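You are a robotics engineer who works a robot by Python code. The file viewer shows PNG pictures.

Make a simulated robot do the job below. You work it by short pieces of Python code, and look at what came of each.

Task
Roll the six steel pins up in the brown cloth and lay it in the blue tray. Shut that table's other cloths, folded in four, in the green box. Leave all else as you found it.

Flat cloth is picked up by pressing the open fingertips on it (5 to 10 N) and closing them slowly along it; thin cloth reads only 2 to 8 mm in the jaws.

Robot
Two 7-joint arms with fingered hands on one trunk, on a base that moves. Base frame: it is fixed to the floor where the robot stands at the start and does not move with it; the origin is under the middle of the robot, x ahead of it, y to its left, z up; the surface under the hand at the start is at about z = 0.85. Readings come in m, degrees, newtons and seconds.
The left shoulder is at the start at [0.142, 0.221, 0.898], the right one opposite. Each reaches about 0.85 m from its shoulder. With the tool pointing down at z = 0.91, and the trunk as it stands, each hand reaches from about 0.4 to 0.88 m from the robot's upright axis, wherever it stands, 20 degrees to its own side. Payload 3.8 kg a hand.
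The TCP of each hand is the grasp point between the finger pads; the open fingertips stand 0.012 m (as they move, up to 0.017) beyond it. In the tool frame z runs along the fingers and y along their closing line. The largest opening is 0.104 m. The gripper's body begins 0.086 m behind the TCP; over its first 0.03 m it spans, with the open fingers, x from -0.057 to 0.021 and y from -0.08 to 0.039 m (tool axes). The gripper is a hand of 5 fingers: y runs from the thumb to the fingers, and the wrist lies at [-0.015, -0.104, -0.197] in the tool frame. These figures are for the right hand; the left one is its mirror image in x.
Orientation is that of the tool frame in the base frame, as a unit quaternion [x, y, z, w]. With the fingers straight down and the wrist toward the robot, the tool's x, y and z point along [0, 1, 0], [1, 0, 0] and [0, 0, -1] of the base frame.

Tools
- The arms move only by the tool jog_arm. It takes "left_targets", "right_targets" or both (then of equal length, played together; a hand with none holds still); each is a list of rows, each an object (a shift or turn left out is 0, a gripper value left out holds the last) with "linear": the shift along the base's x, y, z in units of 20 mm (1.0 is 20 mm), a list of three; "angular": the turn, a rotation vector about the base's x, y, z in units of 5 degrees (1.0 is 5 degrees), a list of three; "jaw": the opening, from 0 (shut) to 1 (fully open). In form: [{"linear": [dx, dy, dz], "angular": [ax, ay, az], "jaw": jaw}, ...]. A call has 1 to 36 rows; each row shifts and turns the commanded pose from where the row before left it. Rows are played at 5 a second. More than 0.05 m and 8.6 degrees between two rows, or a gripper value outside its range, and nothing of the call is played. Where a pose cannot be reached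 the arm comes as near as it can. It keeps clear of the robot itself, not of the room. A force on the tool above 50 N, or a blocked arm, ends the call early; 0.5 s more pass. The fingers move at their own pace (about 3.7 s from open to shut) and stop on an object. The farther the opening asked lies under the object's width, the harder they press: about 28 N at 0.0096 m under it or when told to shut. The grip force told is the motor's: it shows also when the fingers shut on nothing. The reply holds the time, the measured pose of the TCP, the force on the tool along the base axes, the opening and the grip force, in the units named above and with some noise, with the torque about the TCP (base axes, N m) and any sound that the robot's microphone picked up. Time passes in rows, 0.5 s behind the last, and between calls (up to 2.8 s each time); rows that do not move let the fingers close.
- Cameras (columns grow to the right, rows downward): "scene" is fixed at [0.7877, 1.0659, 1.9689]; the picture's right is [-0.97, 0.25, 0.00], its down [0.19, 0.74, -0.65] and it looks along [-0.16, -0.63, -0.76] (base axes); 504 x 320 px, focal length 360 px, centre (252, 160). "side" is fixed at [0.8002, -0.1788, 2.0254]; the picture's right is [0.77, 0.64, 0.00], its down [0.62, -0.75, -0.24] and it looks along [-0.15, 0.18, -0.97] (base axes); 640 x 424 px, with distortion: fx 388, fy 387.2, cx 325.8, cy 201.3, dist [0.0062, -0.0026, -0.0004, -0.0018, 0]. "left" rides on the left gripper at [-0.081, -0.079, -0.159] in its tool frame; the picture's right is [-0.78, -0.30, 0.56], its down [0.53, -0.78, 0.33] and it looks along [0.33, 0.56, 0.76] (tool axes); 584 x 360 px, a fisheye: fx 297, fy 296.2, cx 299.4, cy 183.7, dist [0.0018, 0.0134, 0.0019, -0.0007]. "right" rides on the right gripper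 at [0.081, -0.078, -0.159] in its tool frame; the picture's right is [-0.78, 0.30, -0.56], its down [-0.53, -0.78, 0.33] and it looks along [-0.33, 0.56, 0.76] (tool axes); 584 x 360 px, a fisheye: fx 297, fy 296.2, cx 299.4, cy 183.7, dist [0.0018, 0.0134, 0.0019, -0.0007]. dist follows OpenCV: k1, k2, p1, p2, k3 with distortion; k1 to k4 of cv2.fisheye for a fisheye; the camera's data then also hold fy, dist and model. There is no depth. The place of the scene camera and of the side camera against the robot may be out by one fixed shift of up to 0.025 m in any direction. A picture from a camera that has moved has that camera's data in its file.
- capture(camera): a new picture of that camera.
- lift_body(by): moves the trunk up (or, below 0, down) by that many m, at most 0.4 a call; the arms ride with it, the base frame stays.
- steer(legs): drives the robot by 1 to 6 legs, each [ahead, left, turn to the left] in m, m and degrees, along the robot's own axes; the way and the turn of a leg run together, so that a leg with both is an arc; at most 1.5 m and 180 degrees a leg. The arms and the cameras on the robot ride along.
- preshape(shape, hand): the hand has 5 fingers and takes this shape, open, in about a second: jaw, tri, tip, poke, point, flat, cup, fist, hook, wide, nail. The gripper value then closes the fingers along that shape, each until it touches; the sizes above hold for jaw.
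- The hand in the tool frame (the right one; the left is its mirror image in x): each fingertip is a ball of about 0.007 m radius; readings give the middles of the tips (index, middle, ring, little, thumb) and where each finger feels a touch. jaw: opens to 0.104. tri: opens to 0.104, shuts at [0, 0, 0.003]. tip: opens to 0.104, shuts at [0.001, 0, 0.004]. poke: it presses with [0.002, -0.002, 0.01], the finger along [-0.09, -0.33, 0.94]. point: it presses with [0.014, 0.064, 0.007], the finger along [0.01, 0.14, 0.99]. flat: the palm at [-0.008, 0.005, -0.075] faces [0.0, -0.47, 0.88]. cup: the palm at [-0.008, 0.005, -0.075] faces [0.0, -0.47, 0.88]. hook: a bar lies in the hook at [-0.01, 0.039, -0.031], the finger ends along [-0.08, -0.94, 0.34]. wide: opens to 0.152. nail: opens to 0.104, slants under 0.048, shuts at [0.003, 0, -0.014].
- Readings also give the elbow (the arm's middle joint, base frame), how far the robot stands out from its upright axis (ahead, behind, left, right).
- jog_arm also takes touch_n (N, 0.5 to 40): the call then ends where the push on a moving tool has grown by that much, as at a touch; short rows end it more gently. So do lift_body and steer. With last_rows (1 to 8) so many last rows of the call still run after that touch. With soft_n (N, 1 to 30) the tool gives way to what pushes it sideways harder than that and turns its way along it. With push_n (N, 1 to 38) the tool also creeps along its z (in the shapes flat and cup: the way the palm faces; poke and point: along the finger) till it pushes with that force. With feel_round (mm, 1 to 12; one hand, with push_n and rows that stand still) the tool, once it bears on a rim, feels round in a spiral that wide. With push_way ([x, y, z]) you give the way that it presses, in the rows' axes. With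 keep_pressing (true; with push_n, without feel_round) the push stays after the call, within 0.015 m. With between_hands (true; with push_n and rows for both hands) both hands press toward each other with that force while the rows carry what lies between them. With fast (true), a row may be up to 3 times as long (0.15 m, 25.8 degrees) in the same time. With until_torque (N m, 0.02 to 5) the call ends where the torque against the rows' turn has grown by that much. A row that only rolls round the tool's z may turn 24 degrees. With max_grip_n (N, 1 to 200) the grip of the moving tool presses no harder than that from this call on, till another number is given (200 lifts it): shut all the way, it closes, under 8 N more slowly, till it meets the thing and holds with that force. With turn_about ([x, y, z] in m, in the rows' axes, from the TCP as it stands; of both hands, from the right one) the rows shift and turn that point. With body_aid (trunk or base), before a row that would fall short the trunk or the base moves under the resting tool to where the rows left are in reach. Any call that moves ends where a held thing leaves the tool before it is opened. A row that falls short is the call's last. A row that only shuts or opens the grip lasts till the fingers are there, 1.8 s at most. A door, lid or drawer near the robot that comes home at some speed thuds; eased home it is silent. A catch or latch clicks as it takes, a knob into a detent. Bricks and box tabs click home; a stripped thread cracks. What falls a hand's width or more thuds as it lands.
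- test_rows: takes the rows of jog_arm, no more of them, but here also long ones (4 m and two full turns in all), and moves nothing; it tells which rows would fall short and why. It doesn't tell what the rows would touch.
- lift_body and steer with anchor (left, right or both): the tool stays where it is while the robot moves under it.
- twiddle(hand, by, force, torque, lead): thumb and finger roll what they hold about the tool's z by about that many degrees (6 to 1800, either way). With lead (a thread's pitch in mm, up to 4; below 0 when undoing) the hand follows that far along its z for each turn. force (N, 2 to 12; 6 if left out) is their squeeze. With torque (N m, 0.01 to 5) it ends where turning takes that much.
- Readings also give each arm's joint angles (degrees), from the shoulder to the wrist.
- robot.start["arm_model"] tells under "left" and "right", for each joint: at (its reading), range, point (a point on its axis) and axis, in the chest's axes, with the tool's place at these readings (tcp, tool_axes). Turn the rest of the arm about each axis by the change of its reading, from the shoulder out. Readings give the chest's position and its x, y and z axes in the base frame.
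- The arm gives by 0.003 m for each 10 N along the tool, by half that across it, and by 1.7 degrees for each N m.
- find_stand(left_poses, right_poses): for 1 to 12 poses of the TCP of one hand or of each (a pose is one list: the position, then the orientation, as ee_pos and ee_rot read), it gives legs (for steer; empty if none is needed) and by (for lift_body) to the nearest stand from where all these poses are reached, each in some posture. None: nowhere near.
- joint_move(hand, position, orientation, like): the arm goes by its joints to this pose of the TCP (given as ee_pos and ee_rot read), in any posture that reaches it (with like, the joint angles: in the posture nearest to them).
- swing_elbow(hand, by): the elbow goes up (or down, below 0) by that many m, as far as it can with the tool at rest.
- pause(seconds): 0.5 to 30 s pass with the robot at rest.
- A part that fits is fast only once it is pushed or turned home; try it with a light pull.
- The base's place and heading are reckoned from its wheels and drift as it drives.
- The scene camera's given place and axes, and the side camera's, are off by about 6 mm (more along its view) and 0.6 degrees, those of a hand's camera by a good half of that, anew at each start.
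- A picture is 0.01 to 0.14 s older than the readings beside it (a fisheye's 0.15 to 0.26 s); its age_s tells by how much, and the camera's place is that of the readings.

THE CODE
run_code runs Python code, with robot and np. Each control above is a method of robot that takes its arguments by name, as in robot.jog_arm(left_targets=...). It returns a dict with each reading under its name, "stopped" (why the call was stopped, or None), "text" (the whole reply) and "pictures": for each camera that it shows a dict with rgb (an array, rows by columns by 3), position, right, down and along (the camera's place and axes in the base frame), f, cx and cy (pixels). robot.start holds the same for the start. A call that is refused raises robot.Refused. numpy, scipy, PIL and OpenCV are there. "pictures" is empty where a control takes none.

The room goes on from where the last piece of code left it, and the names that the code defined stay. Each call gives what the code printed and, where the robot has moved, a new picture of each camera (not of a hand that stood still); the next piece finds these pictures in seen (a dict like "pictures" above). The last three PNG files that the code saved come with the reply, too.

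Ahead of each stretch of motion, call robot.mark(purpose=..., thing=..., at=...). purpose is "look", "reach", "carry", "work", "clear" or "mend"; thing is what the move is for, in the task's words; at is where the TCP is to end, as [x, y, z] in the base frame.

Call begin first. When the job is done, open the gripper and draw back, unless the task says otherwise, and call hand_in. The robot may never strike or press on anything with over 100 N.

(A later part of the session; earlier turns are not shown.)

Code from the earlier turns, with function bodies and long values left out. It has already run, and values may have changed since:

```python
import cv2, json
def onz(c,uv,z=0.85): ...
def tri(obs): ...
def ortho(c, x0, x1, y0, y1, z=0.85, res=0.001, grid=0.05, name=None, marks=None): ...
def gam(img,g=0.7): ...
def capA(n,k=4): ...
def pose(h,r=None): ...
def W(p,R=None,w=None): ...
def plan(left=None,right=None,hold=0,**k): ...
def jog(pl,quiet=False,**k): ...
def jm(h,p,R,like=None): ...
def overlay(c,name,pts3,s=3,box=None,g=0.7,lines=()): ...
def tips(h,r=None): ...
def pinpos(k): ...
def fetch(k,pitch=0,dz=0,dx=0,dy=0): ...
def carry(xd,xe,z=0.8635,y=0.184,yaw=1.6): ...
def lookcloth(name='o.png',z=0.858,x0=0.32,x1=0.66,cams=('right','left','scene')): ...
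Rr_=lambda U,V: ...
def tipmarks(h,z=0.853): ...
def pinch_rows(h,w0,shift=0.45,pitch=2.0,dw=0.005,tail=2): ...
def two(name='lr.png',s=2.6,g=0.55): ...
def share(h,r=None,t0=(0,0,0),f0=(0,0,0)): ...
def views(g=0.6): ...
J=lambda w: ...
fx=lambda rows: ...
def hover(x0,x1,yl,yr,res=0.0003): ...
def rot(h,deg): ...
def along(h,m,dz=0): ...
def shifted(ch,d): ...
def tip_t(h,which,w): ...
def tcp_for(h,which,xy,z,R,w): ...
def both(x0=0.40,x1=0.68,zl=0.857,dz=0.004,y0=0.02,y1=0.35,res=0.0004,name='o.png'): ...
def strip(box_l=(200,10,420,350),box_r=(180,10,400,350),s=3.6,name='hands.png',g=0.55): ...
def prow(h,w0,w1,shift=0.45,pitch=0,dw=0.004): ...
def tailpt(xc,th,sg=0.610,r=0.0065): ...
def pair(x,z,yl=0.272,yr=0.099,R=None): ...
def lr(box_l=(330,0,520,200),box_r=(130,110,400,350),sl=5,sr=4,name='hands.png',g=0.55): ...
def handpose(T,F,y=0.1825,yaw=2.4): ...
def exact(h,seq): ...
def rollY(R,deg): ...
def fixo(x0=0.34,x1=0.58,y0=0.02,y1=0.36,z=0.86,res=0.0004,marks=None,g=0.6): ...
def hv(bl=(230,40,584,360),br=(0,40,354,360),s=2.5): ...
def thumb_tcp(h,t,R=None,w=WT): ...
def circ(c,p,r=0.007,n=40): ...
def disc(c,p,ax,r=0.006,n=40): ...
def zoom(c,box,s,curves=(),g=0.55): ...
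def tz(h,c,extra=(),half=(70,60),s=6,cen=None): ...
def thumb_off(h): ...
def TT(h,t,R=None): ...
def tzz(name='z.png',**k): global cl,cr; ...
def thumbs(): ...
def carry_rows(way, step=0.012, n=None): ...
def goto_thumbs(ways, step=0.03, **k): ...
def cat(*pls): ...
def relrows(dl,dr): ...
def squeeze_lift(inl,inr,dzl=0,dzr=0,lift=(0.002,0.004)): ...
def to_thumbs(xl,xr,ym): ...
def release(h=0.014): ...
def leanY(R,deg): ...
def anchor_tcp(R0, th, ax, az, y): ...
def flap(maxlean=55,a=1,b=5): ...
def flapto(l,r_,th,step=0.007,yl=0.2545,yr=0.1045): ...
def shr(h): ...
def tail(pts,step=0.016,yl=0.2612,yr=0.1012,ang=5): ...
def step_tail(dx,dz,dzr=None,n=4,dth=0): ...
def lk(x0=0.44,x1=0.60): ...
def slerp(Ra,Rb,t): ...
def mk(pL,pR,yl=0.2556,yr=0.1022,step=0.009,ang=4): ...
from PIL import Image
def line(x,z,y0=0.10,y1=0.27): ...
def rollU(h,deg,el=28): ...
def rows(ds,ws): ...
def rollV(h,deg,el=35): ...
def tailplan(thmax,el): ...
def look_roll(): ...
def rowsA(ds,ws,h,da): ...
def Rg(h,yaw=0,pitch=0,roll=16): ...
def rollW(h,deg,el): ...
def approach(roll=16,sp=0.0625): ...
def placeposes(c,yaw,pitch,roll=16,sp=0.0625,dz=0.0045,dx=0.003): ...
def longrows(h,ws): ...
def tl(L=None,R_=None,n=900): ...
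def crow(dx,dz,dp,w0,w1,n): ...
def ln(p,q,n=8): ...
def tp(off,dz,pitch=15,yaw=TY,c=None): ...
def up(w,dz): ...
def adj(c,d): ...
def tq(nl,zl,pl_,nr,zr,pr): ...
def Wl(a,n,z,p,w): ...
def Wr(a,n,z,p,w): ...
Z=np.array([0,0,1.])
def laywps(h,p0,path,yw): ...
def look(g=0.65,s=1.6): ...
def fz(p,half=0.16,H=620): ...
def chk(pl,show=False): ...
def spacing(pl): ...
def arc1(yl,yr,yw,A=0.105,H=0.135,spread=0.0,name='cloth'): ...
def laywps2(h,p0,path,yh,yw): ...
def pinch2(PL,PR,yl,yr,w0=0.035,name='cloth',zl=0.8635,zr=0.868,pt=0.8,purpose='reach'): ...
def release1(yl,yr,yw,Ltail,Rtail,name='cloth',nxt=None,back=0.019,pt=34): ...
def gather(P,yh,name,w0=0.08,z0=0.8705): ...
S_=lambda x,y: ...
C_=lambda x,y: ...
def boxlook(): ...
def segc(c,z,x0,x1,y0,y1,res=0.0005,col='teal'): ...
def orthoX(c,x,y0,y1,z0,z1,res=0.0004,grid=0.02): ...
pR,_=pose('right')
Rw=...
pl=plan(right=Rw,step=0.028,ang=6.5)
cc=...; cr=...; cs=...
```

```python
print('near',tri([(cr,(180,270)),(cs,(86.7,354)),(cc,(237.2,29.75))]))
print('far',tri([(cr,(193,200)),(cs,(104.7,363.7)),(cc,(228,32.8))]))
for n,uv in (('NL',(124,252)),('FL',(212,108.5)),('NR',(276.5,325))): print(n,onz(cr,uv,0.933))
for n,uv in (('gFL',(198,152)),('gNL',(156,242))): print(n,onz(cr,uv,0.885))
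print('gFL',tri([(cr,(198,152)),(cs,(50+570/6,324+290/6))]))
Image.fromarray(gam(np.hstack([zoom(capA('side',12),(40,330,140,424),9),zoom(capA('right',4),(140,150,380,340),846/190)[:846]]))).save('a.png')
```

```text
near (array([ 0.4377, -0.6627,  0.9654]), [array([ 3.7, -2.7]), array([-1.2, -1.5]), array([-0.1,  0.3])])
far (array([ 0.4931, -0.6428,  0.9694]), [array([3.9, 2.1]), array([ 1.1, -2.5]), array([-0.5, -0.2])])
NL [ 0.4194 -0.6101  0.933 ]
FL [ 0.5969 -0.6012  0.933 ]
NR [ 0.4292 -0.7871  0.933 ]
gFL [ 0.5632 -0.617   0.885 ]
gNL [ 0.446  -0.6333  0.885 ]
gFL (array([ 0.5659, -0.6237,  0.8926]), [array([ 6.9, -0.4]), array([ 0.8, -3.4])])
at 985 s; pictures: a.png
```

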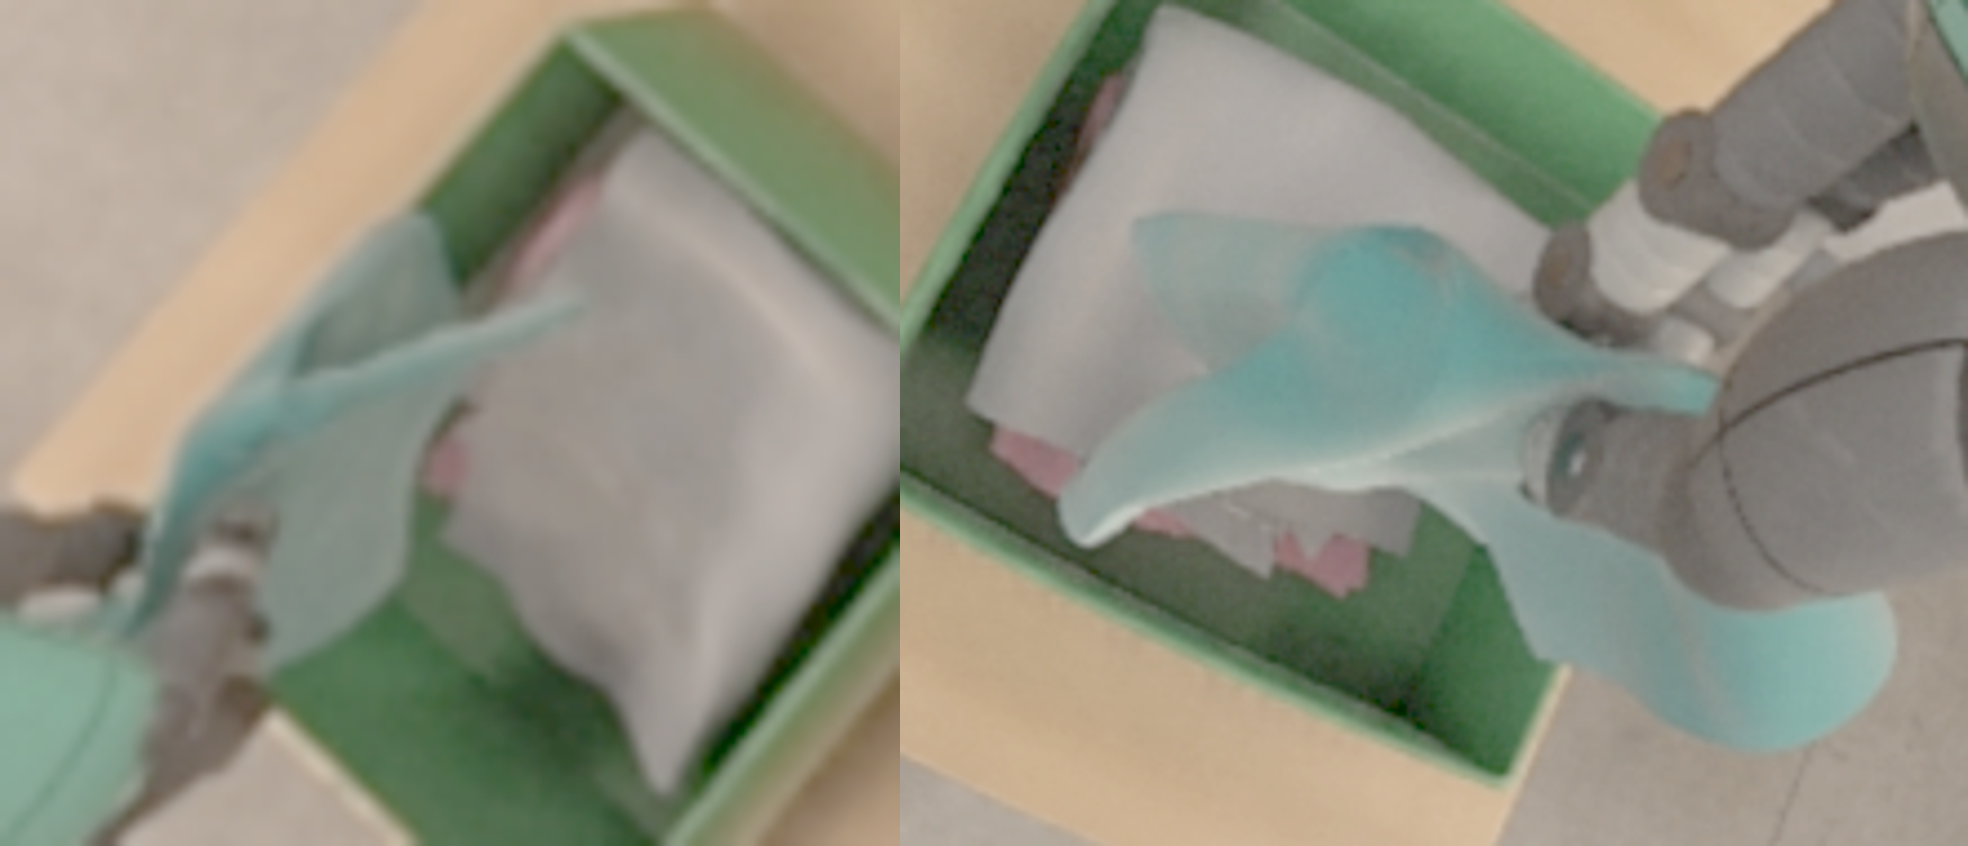

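```python
yb=-0.691
Rw=[W([0.495,yb-0.002,1.035],Rg('right',2.5,-14,0)),W([0.487,yb,1.012],Rg('right',2.5,-20,0)),W([0.456,yb,0.992],Rg('right',2.5,-28,0))]
pl=plan(right=Rw,step=0.014,ang=5)
print(len(pl['right_targets']))
if chk(pl,True):
    r=jog(pl)
    cs,cc,cr=boxlook()
```

```text
8
every row is in reach
t=986.8 stopped=None
 left pos [ 0.5796 -0.2048  0.9544] F [0.0, -0.8, 0.3] w 0.0329 g 0.1 q [ 60  73 -72 118  57 -48  31] el [0.23 0.06 1.19]
 right pos [ 0.4559 -0.6909  0.9924] F [0.7, 0.2, 0.1] w 0.0000 g 15.1 q [  96   79 -100  128   80  -79   49] el [ 0.22 -0.94  1.25]
  | right joints allow a turn about the tool's z of: [140.0, -200.0]
at 987 s; pictures: scene, right, side, a.png
```

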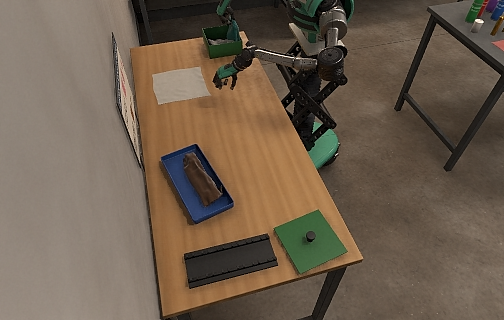

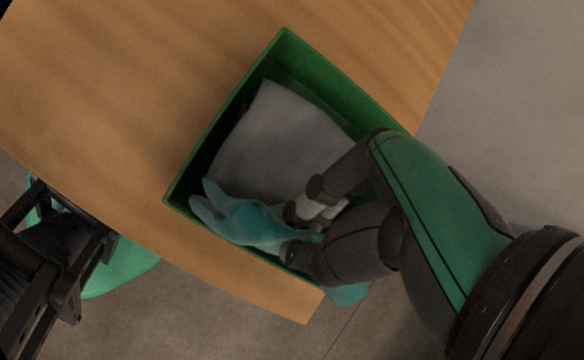

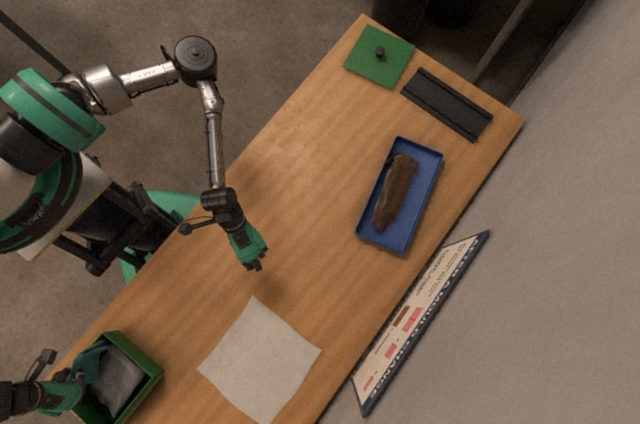

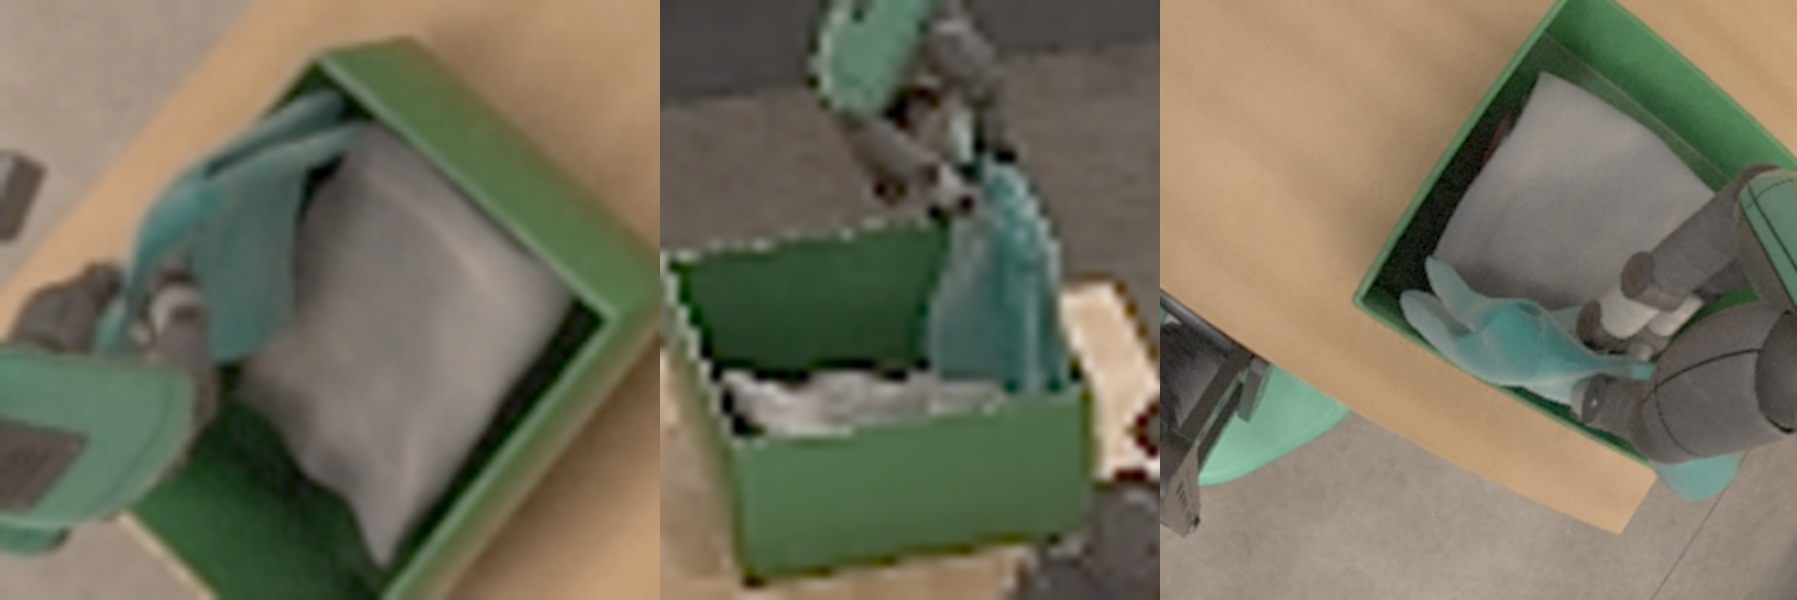

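```python
Rw=[W([0.468,yb,0.981],Rg('right',2.5,-28,0)),W([0.497,yb,0.964],Rg('right',2.5,-26,0)),W([0.526,yb,0.944],Rg('right',2.5,-22,0)),W([0.545,yb,0.925],Rg('right',2.5,-17,0))]
pl=plan(right=Rw,step=0.014,ang=5)
print(len(pl['right_targets']))
if chk(pl,True):
    r=jog(pl)
    cs,cc,cr=boxlook()
```

```text
10
every row is in reach
t=990.9 stopped=None
 left pos [ 0.5796 -0.2047  0.9544] F [0.3, -0.7, 0.5] w 0.0329 g 0.1 q [ 60  73 -72 118  57 -48  31] el [0.23 0.06 1.19]
 right pos [ 0.5451 -0.6909  0.9251] F [0.4, 0.1, 0.2] w 0.0000 g 14.5 q [  90   70 -105  114   66  -61   50] el [ 0.27 -0.92  1.23]
  | right joints allow a turn about the tool's z of: [150.0, -190.0]
at 991 s; pictures: scene, right, side, a.png
```

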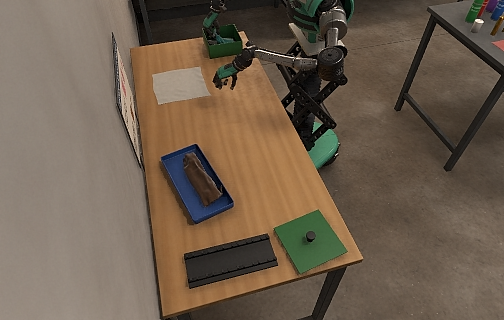

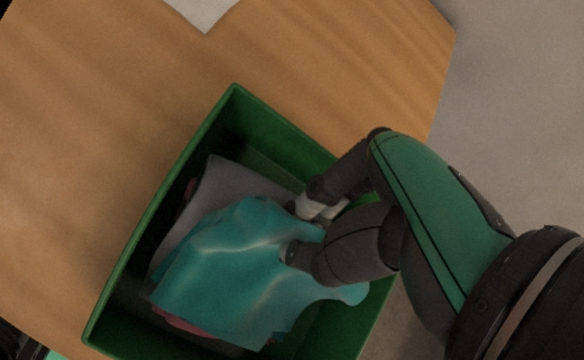

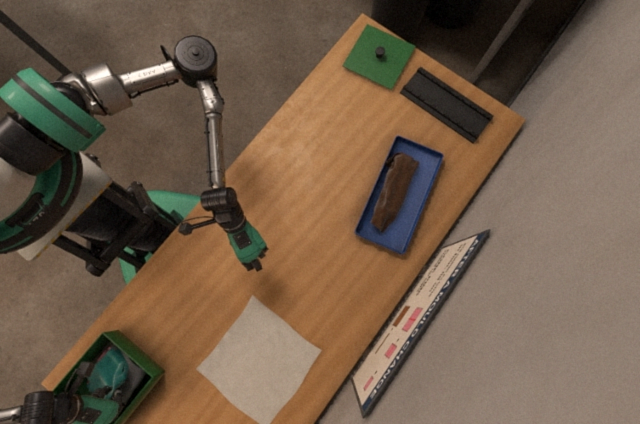

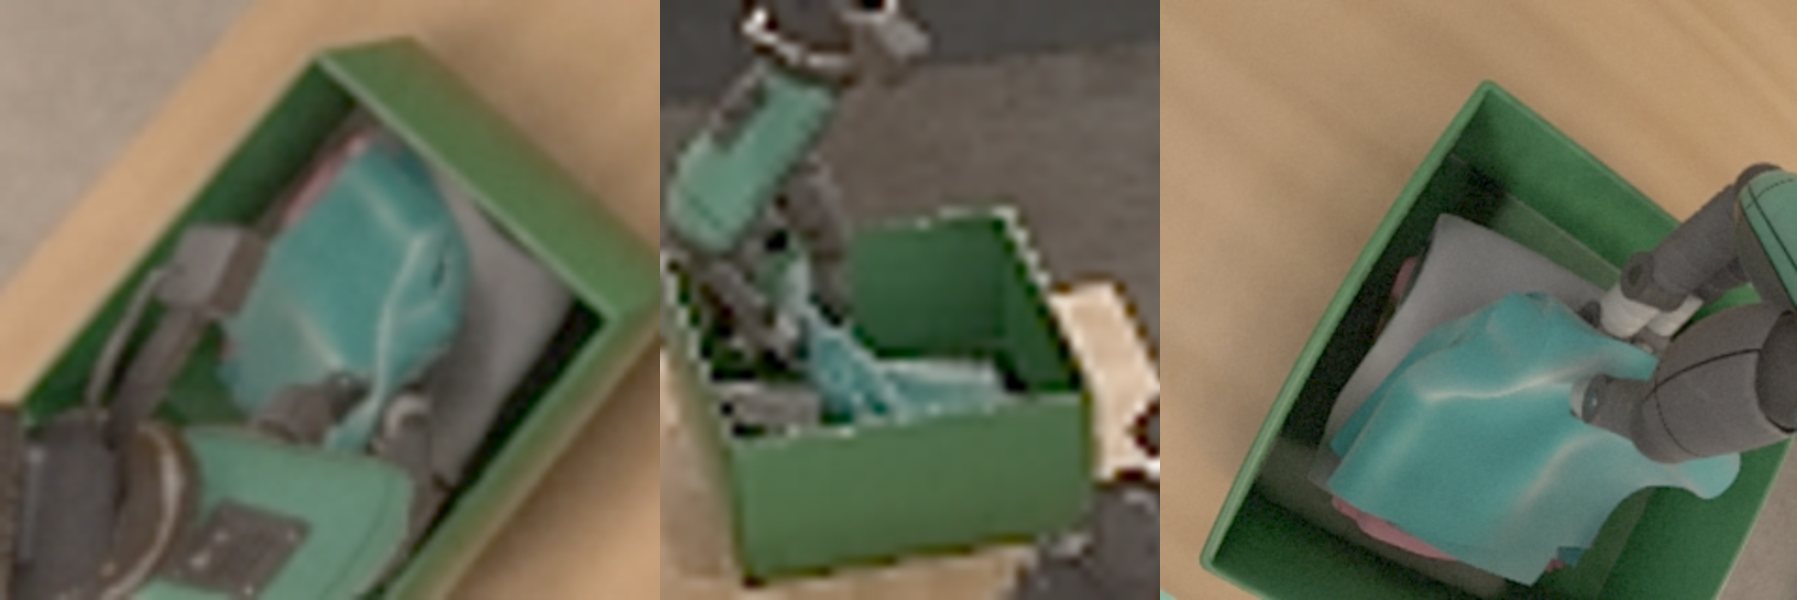

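```python
robot.mark(purpose='clear',thing='teal cloth',at=[0.556,yb,0.985])
pl=plan(right=[W([0.548,yb,0.922],Rg('right',2.5,-8,0),0.028)],step=0.014,ang=4,hold=2)
if chk(pl):
    r=jog(pl,touch_n=6)
    cs,cc,cr=boxlook()
```

```text
t=992.2 stopped=None
 left pos [ 0.5796 -0.2048  0.9545] F [0.4, -0.7, 0.5] w 0.0329 g 0.0 q [ 60  73 -72 118  57 -48  31] el [0.23 0.06 1.19]
 right pos [ 0.5483 -0.6909  0.9225] F [0.7, 0.2, 0.4] w 0.0291 g 0.1 q [  88   74 -105  121   53  -55   58] el [ 0.25 -0.93  1.23]
  | left_mean force: [0.35, -0.75, 0.57]
  | right_mean force: [0.75, 0.18, 0.25]
  | right joints allow a turn about the tool's z of: [130.0, -200.0]
at 992 s; pictures: scene, right, side, a.png
```

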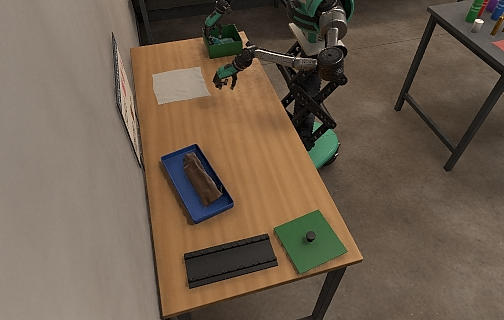

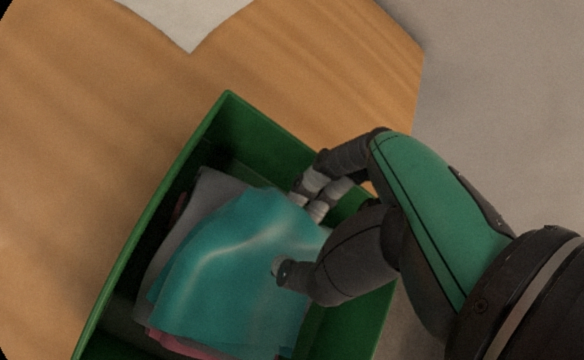

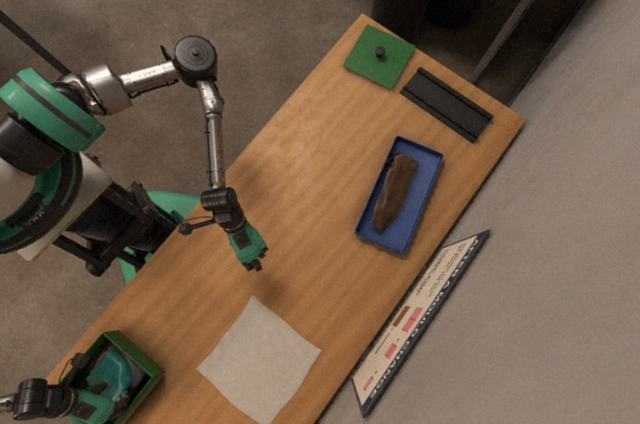

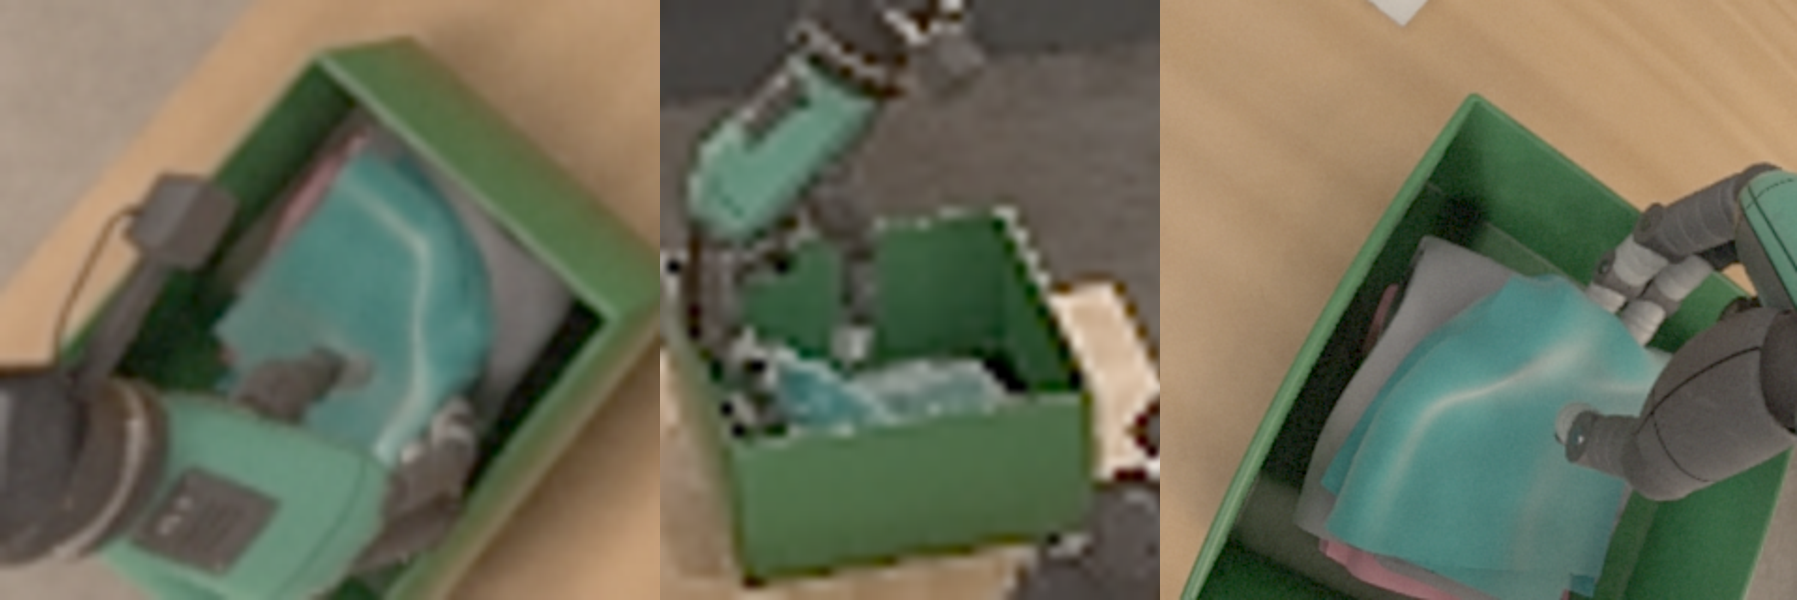

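```python
pl=plan(right=[W([0.555,yb,0.924],Rg('right',2.5,6,0),0.028),W([0.558,yb,0.942],Rg('right',2.5,15,0),0.028),W([0.565,yb+0.008,0.992],Rg('right',2.5,6,0),0.04)],step=0.02,ang=6)
print(len(pl['right_targets']))
if chk(pl):
    r=jog(pl)
    cs,cc,cr=boxlook()
```

```text
8
t=994.3 stopped=None
 left pos [ 0.5796 -0.2048  0.9544] F [0.2, -0.8, 0.5] w 0.0329 g 0.1 q [ 60  73 -72 118  57 -48  31] el [0.23 0.06 1.19]
 right pos [ 0.5642 -0.6825  0.9913] F [0.5, 0.4, -0.4] w 0.0398 g 0.0 q [ 88  80 -98 130  42 -56  64] el [ 0.22 -0.94  1.24]
  | right joints allow a turn about the tool's z of: [120.0, -220.0]
at 994 s; pictures: scene, right, side, a.png
```

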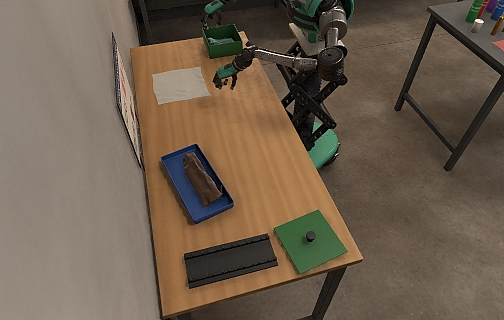

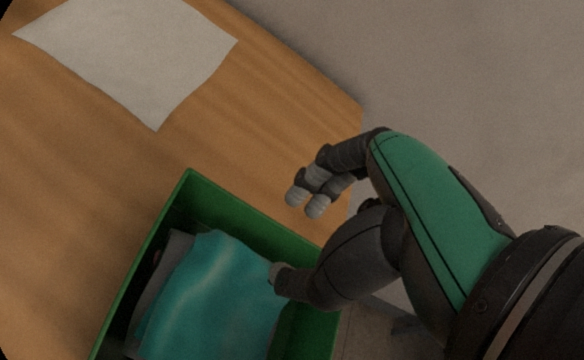

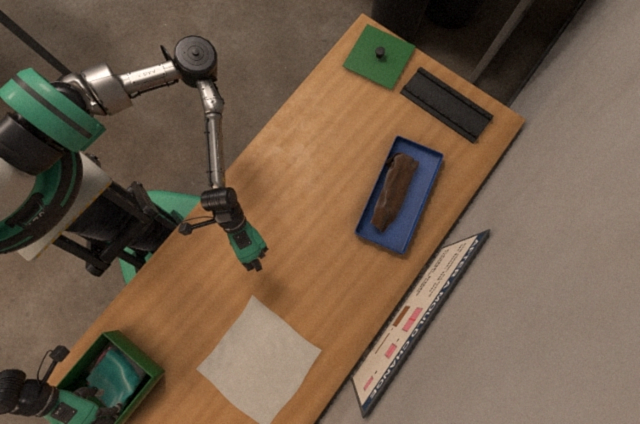

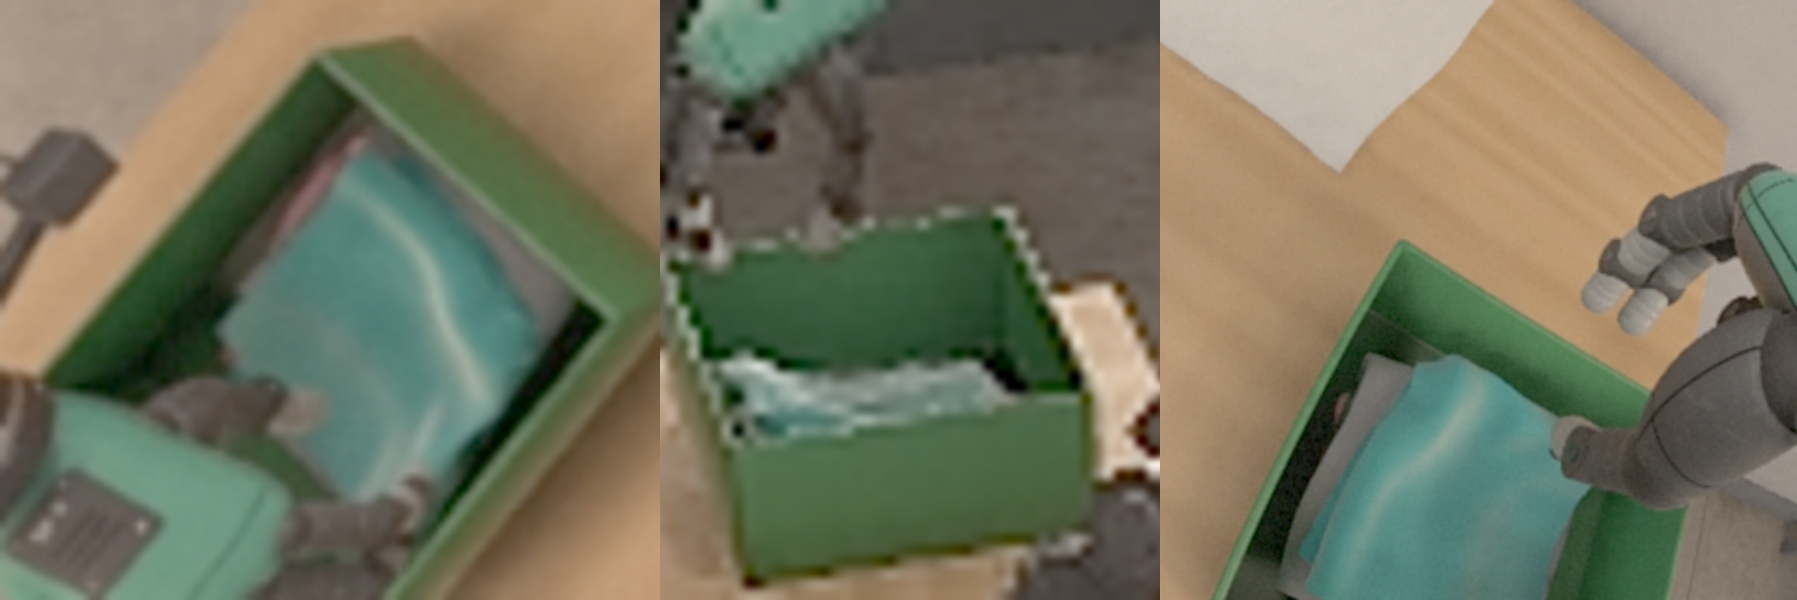

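```python
cl,cr=both(0.60,0.95,0.851,0.004,-0.62,-0.24,0.0005)
cs=capA('side',10); cc=capA('scene',10)
def segw(c,z,x0=0.62,x1=0.94,y0=-0.58,y1=-0.26):
    im=ortho(c,x0,x1,y0,y1,z=z,res=0.0005,grid=None).astype(float)
    im=cv2.GaussianBlur(im,(0,0),1.5)
    ratio=im[...,2]/(im[...,0]+1e-6)
    m=(ratio>0.69)&(im.sum(-1)>150)
    n,lab=cv2.connectedComponents(m.astype(np.uint8)); k=lab[m.shape[0]*2//3,m.shape[1]//2]
    m=(lab==k)&m
    return m,np.arange(x1,x0,-0.0005),np.arange(y1,y0,-0.0005)
for nm,c,z in (('L',cl,0.851),('R',cr,0.855),('side',cs,0.853),('scene',cc,0.853)):
    m,xs,ys=segw(c,z); print(nm)
    for x in (0.68,0.745,0.78,0.815,0.89):
        i=np.argmin(abs(xs-x)); k=np.where(m[i])[0]
        if len(k): print('  x',x,'y',round(ys[k[0]],4),round(ys[k[-1]],4))
    for y in (-0.315,-0.37,-0.425,-0.48,-0.53):
        j=np.argmin(abs(ys-y)); k=np.where(m[:,j])[0]
        if len(k): print('  y',y,'x',round(xs[k[-1]],4),round(xs[k[0]],4),'mid',round((xs[k[-1]]+xs[k[0]])/2,4))
```

```text
L
  x 0.68 y -0.2925 -0.538
  x 0.745 y -0.2875 -0.5325
  x 0.78 y -0.2865 -0.525
  x 0.815 y -0.287 -0.519
  x 0.89 y -0.278 -0.5095
  y -0.315 x 0.645 0.8965 mid 0.7708
  y -0.37 x 0.6525 0.9045 mid 0.7785
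  y -0.425 x 0.655 0.9075 mid 0.7813
  y -0.48 x 0.659 0.903 mid 0.781
  y -0.53 x 0.657 0.7575 mid 0.7073
R
  x 0.68 y -0.2955 -0.5405
  x 0.745 y -0.291 -0.5405
  x 0.78 y -0.312 -0.542
  x 0.815 y -0.338 -0.5405
  x 0.89 y -0.385 -0.53
  y -0.315 x 0.6495 0.784 mid 0.7168
  y -0.37 x 0.6575 0.8645 mid 0.761
  y -0.425 x 0.6595 0.912 mid 0.7858
  y -0.48 x 0.6635 0.9075 mid 0.7855
  y -0.53 x 0.661 0.894 mid 0.7775
side
  x 0.68 y -0.3085 -0.5495
  x 0.745 y -0.304 -0.5495
  x 0.78 y -0.3035 -0.5515
  x 0.815 y -0.304 -0.5505
  x 0.89 y -0.2965 -0.5425
  y -0.315 x 0.652 0.8985 mid 0.7753
  y -0.37 x 0.662 0.905 mid 0.7835
  y -0.425 x 0.6625 0.9115 mid 0.787
  y -0.48 x 0.6665 0.908 mid 0.7873
  y -0.53 x 0.665 0.9065 mid 0.7858
scene
  x 0.68 y -0.3055 -0.5485
  x 0.745 y -0.3005 -0.546
  x 0.78 y -0.301 -0.5485
  x 0.815 y -0.302 -0.5465
  x 0.89 y -0.295 -0.537
  y -0.315 x 0.652 0.8995 mid 0.7758
  y -0.37 x 0.6615 0.9065 mid 0.784
  y -0.425 x 0.663 0.913 mid 0.788
  y -0.48 x 0.667 0.91 mid 0.7885
  y -0.53 x 0.6655 0.911 mid 0.7883
at 994 s; pictures: o.png
```

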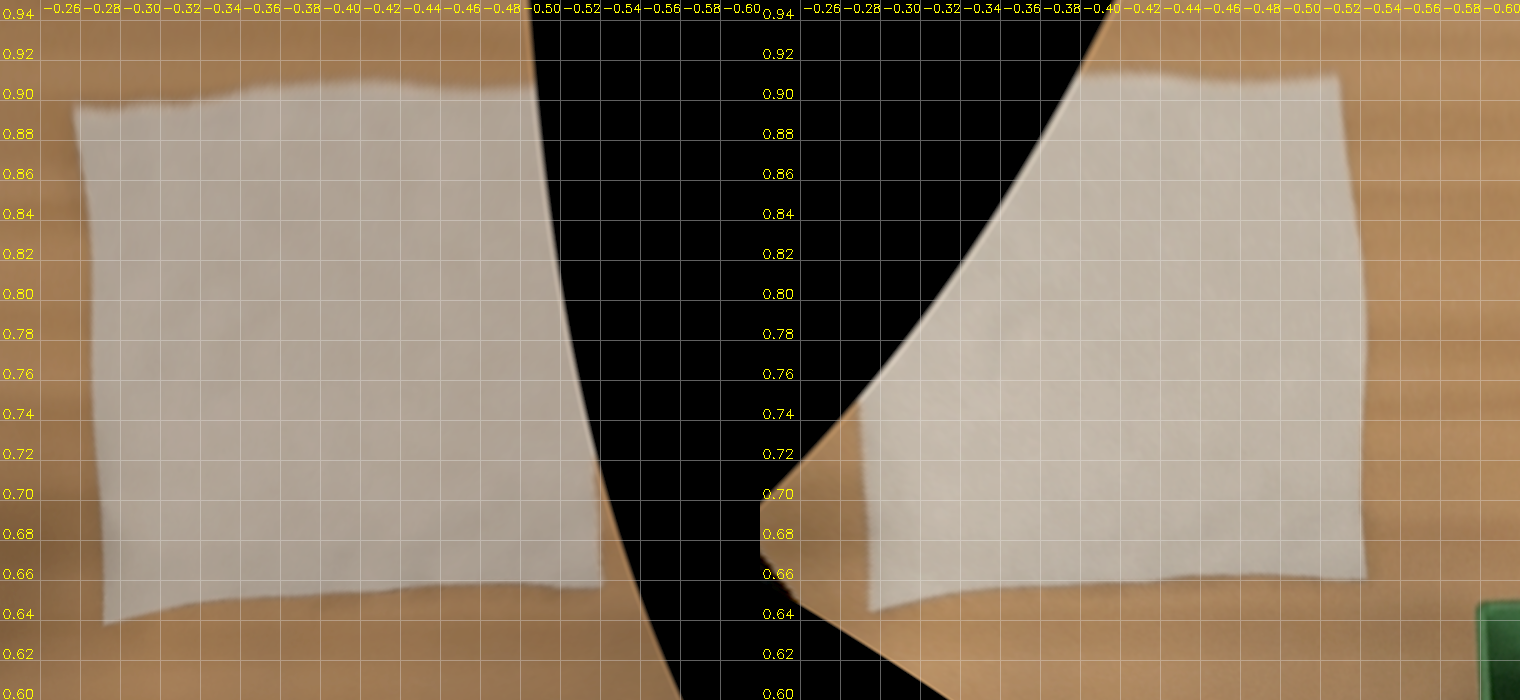

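```python
Lw=[W([0.68,-0.262,0.945],Rg('left',-8,1.5,0),0.055),W([0.755,-0.303,0.92],Rg('left',2,1.2,0),0.055),W([0.767,-0.308,0.900],Rg('left',3,1.2,0),0.055)]
Rw=[W([0.665,-0.595,0.99],Rg('right',3,3,0),0.055),W([0.77,-0.527,0.935],Rg('right',3,1.2,0),0.055),W([0.783,-0.521,0.905],Rg('right',3,1.2,0),0.055)]
pl=plan(left=Lw,right=Rw,step=0.035)
print(len(pl['left_targets'])); print(spacing(pl))
if chk(pl,True):
    robot.mark(purpose='reach',thing='white cloth',at=[0.767,-0.308,0.864])
    r=jog(pl)
    cl,cr=both(0.62,0.94,0.851,0.004,-0.60,-0.24,0.0004)
    boxlook()
```

```text
11
[0.46  0.426 0.394 0.363 0.333 0.303 0.272 0.245 0.225 0.217 0.214]
every row is in reach
t=997.0 stopped=None
 left pos [ 0.7674 -0.3076  0.9001] F [0.3, -0.1, 0.4] w 0.0539 g 0.0 q [ 67  24 -72  65  37 -58  50] el [ 0.38 -0.12  1.13]
 right pos [ 0.7839 -0.5209  0.9053] F [0.5, 0.1, 0.2] w 0.0536 g 0.0 q [ 82  20 -99  58  57 -46  53] el [ 0.42 -0.72  1.19]
  | left joints allow a turn about the tool's z of: [60.0, -60.0]
  | right joints allow a turn about the tool's z of: [50.0, -50.0]
at 997 s; pictures: scene, right, left, side, o.png, a.png
```

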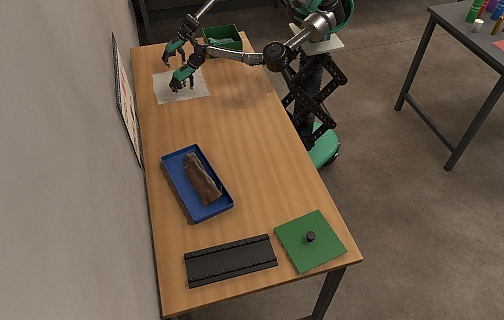

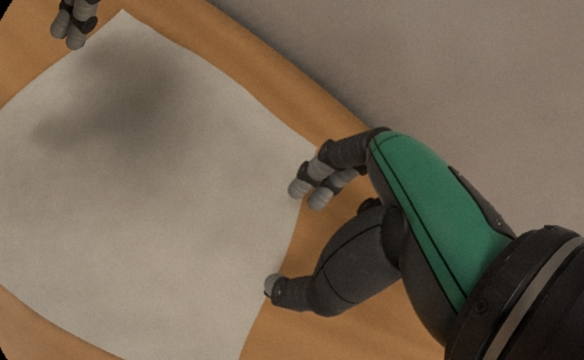

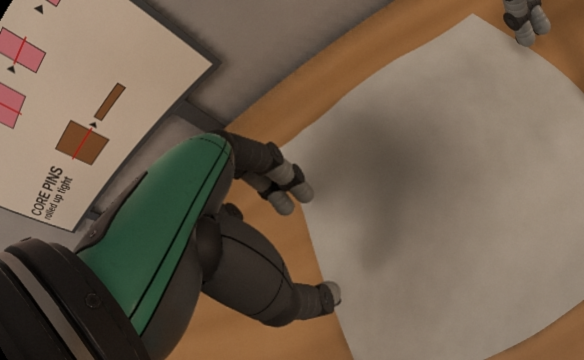

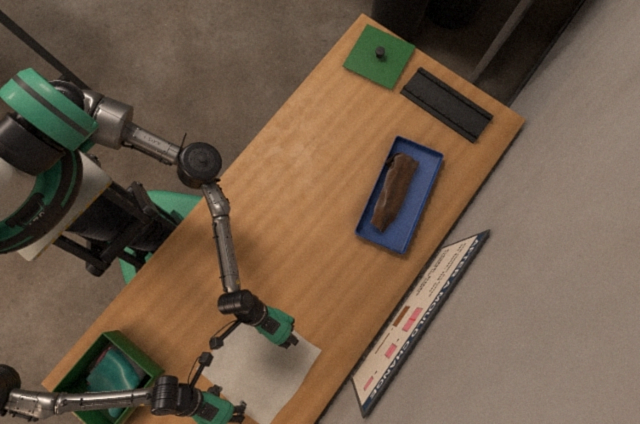

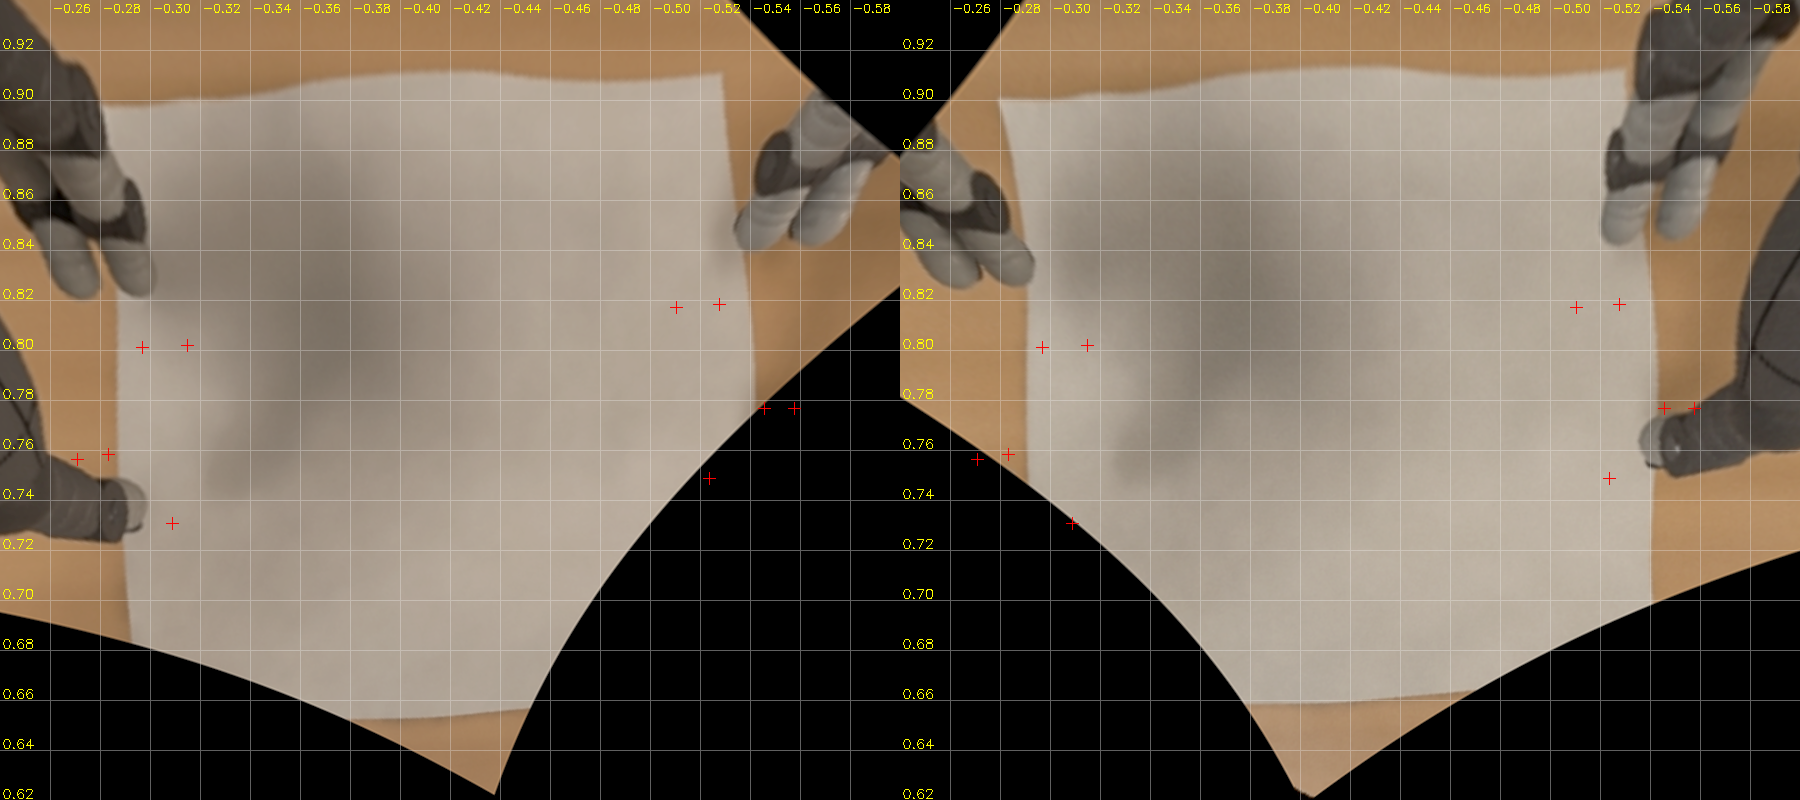

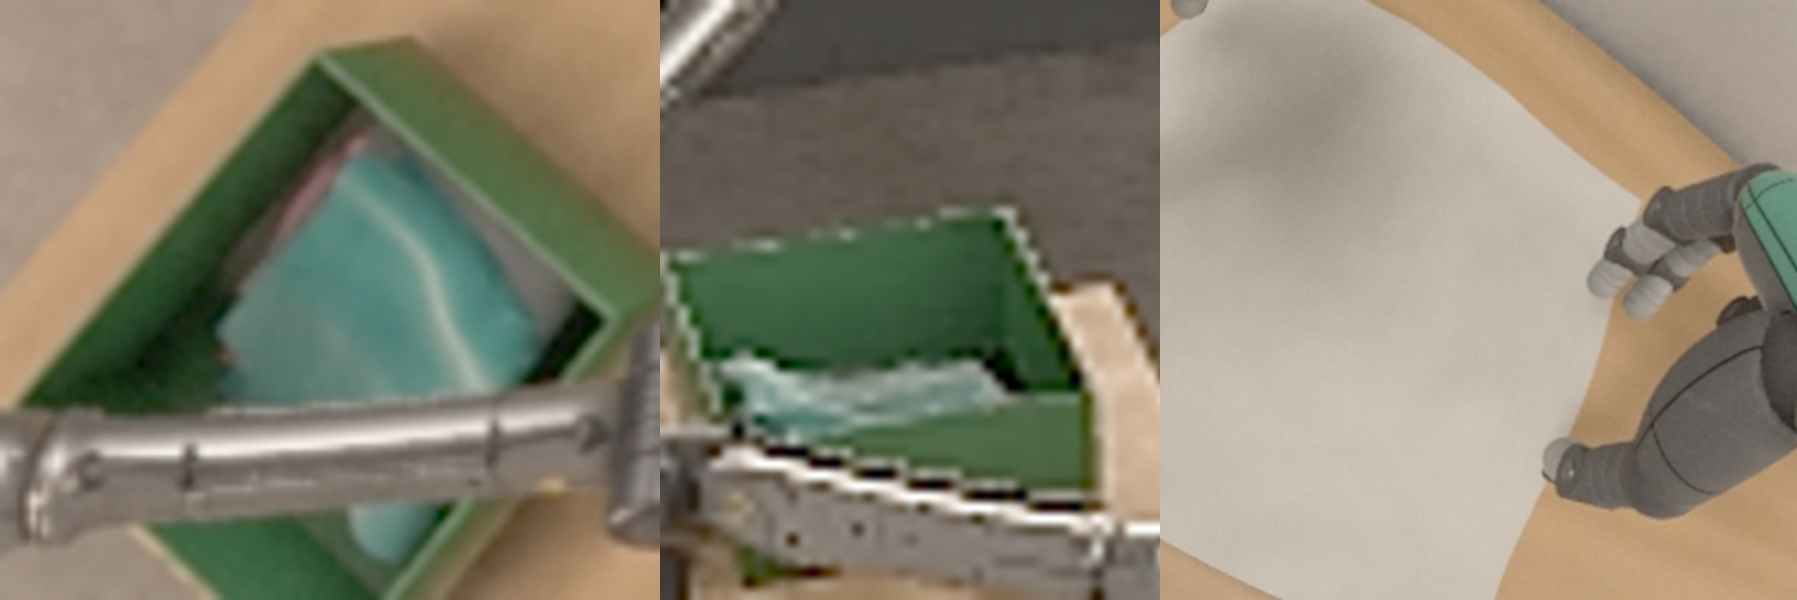

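```python
r=pinch2((0.765,-0.309),(0.783,-0.521),3,3,0.055,'white cloth',pt=1.6,zl=0.864,zr=0.869)
print(tips('left'),tips('right'))
look(); fixo(0.62,0.94,-0.60,-0.24,z=0.856,res=0.0005)
```

```text
t=999.3 stopped=None
 left pos [ 0.7644 -0.3097  0.8608] F [0.0, 0.3, 7.4] w 0.0548 g 0.1 q [ 64  22 -74  60  36 -53  52] el [ 0.38 -0.13  1.12]
 right pos [ 0.7832 -0.5206  0.8664] F [0.9, 0.5, 10.3] w 0.0548 g 0.0 q [ 78  16 -99  52  55 -43  53] el [ 0.41 -0.71  1.17]
  | left_mean force: [0.54, -0.03, 5.06]
  | right_mean force: [0.7, 0.43, 5.69]
  | left joints allow a turn about the tool's z of: [60.0, -50.0]
  | right joints allow a turn about the tool's z of: [40.0, -20.0]
t=1003.8 stopped=None
 left pos [ 0.766  -0.3111  0.8595] F [0.0, -0.9, 5.9] w 0.0056 g 15.0 q [ 64  21 -74  60  36 -53  52] el [ 0.38 -0.13  1.12]
 right pos [ 0.7849 -0.5204  0.8673] F [0.1, 2.2, 3.7] w 0.0000 g 14.7 q [ 78  16 -98  51  56 -42  52] el [ 0.41 -0.71  1.17]
  | left_mean force: [0.48, -0.59, 5.38]
  | right_mean force: [0.01, 1.74, 4.01]
  | left joints allow a turn about the tool's z of: [60.0, -50.0]
  | right joints allow a turn about the tool's z of: [40.0, -20.0]
[[ 0.7763 -0.3192  0.8558]
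 [ 0.7736 -0.3018  0.8564]
 [ 0.7593 -0.2851  0.9247]
 [ 0.7574 -0.2734  0.9296]
 [ 0.7623 -0.3126  0.8584]] [[ 0.7883 -0.5122  0.8625]
 [ 0.7872 -0.5331  0.8631]
 [ 0.7777 -0.5464  0.931 ]
 [ 0.7786 -0.5571  0.936 ]
 [ 0.7774 -0.5208  0.8632]]
at 1005 s; pictures: scene, right, left, side, hands.png, fo.png
```

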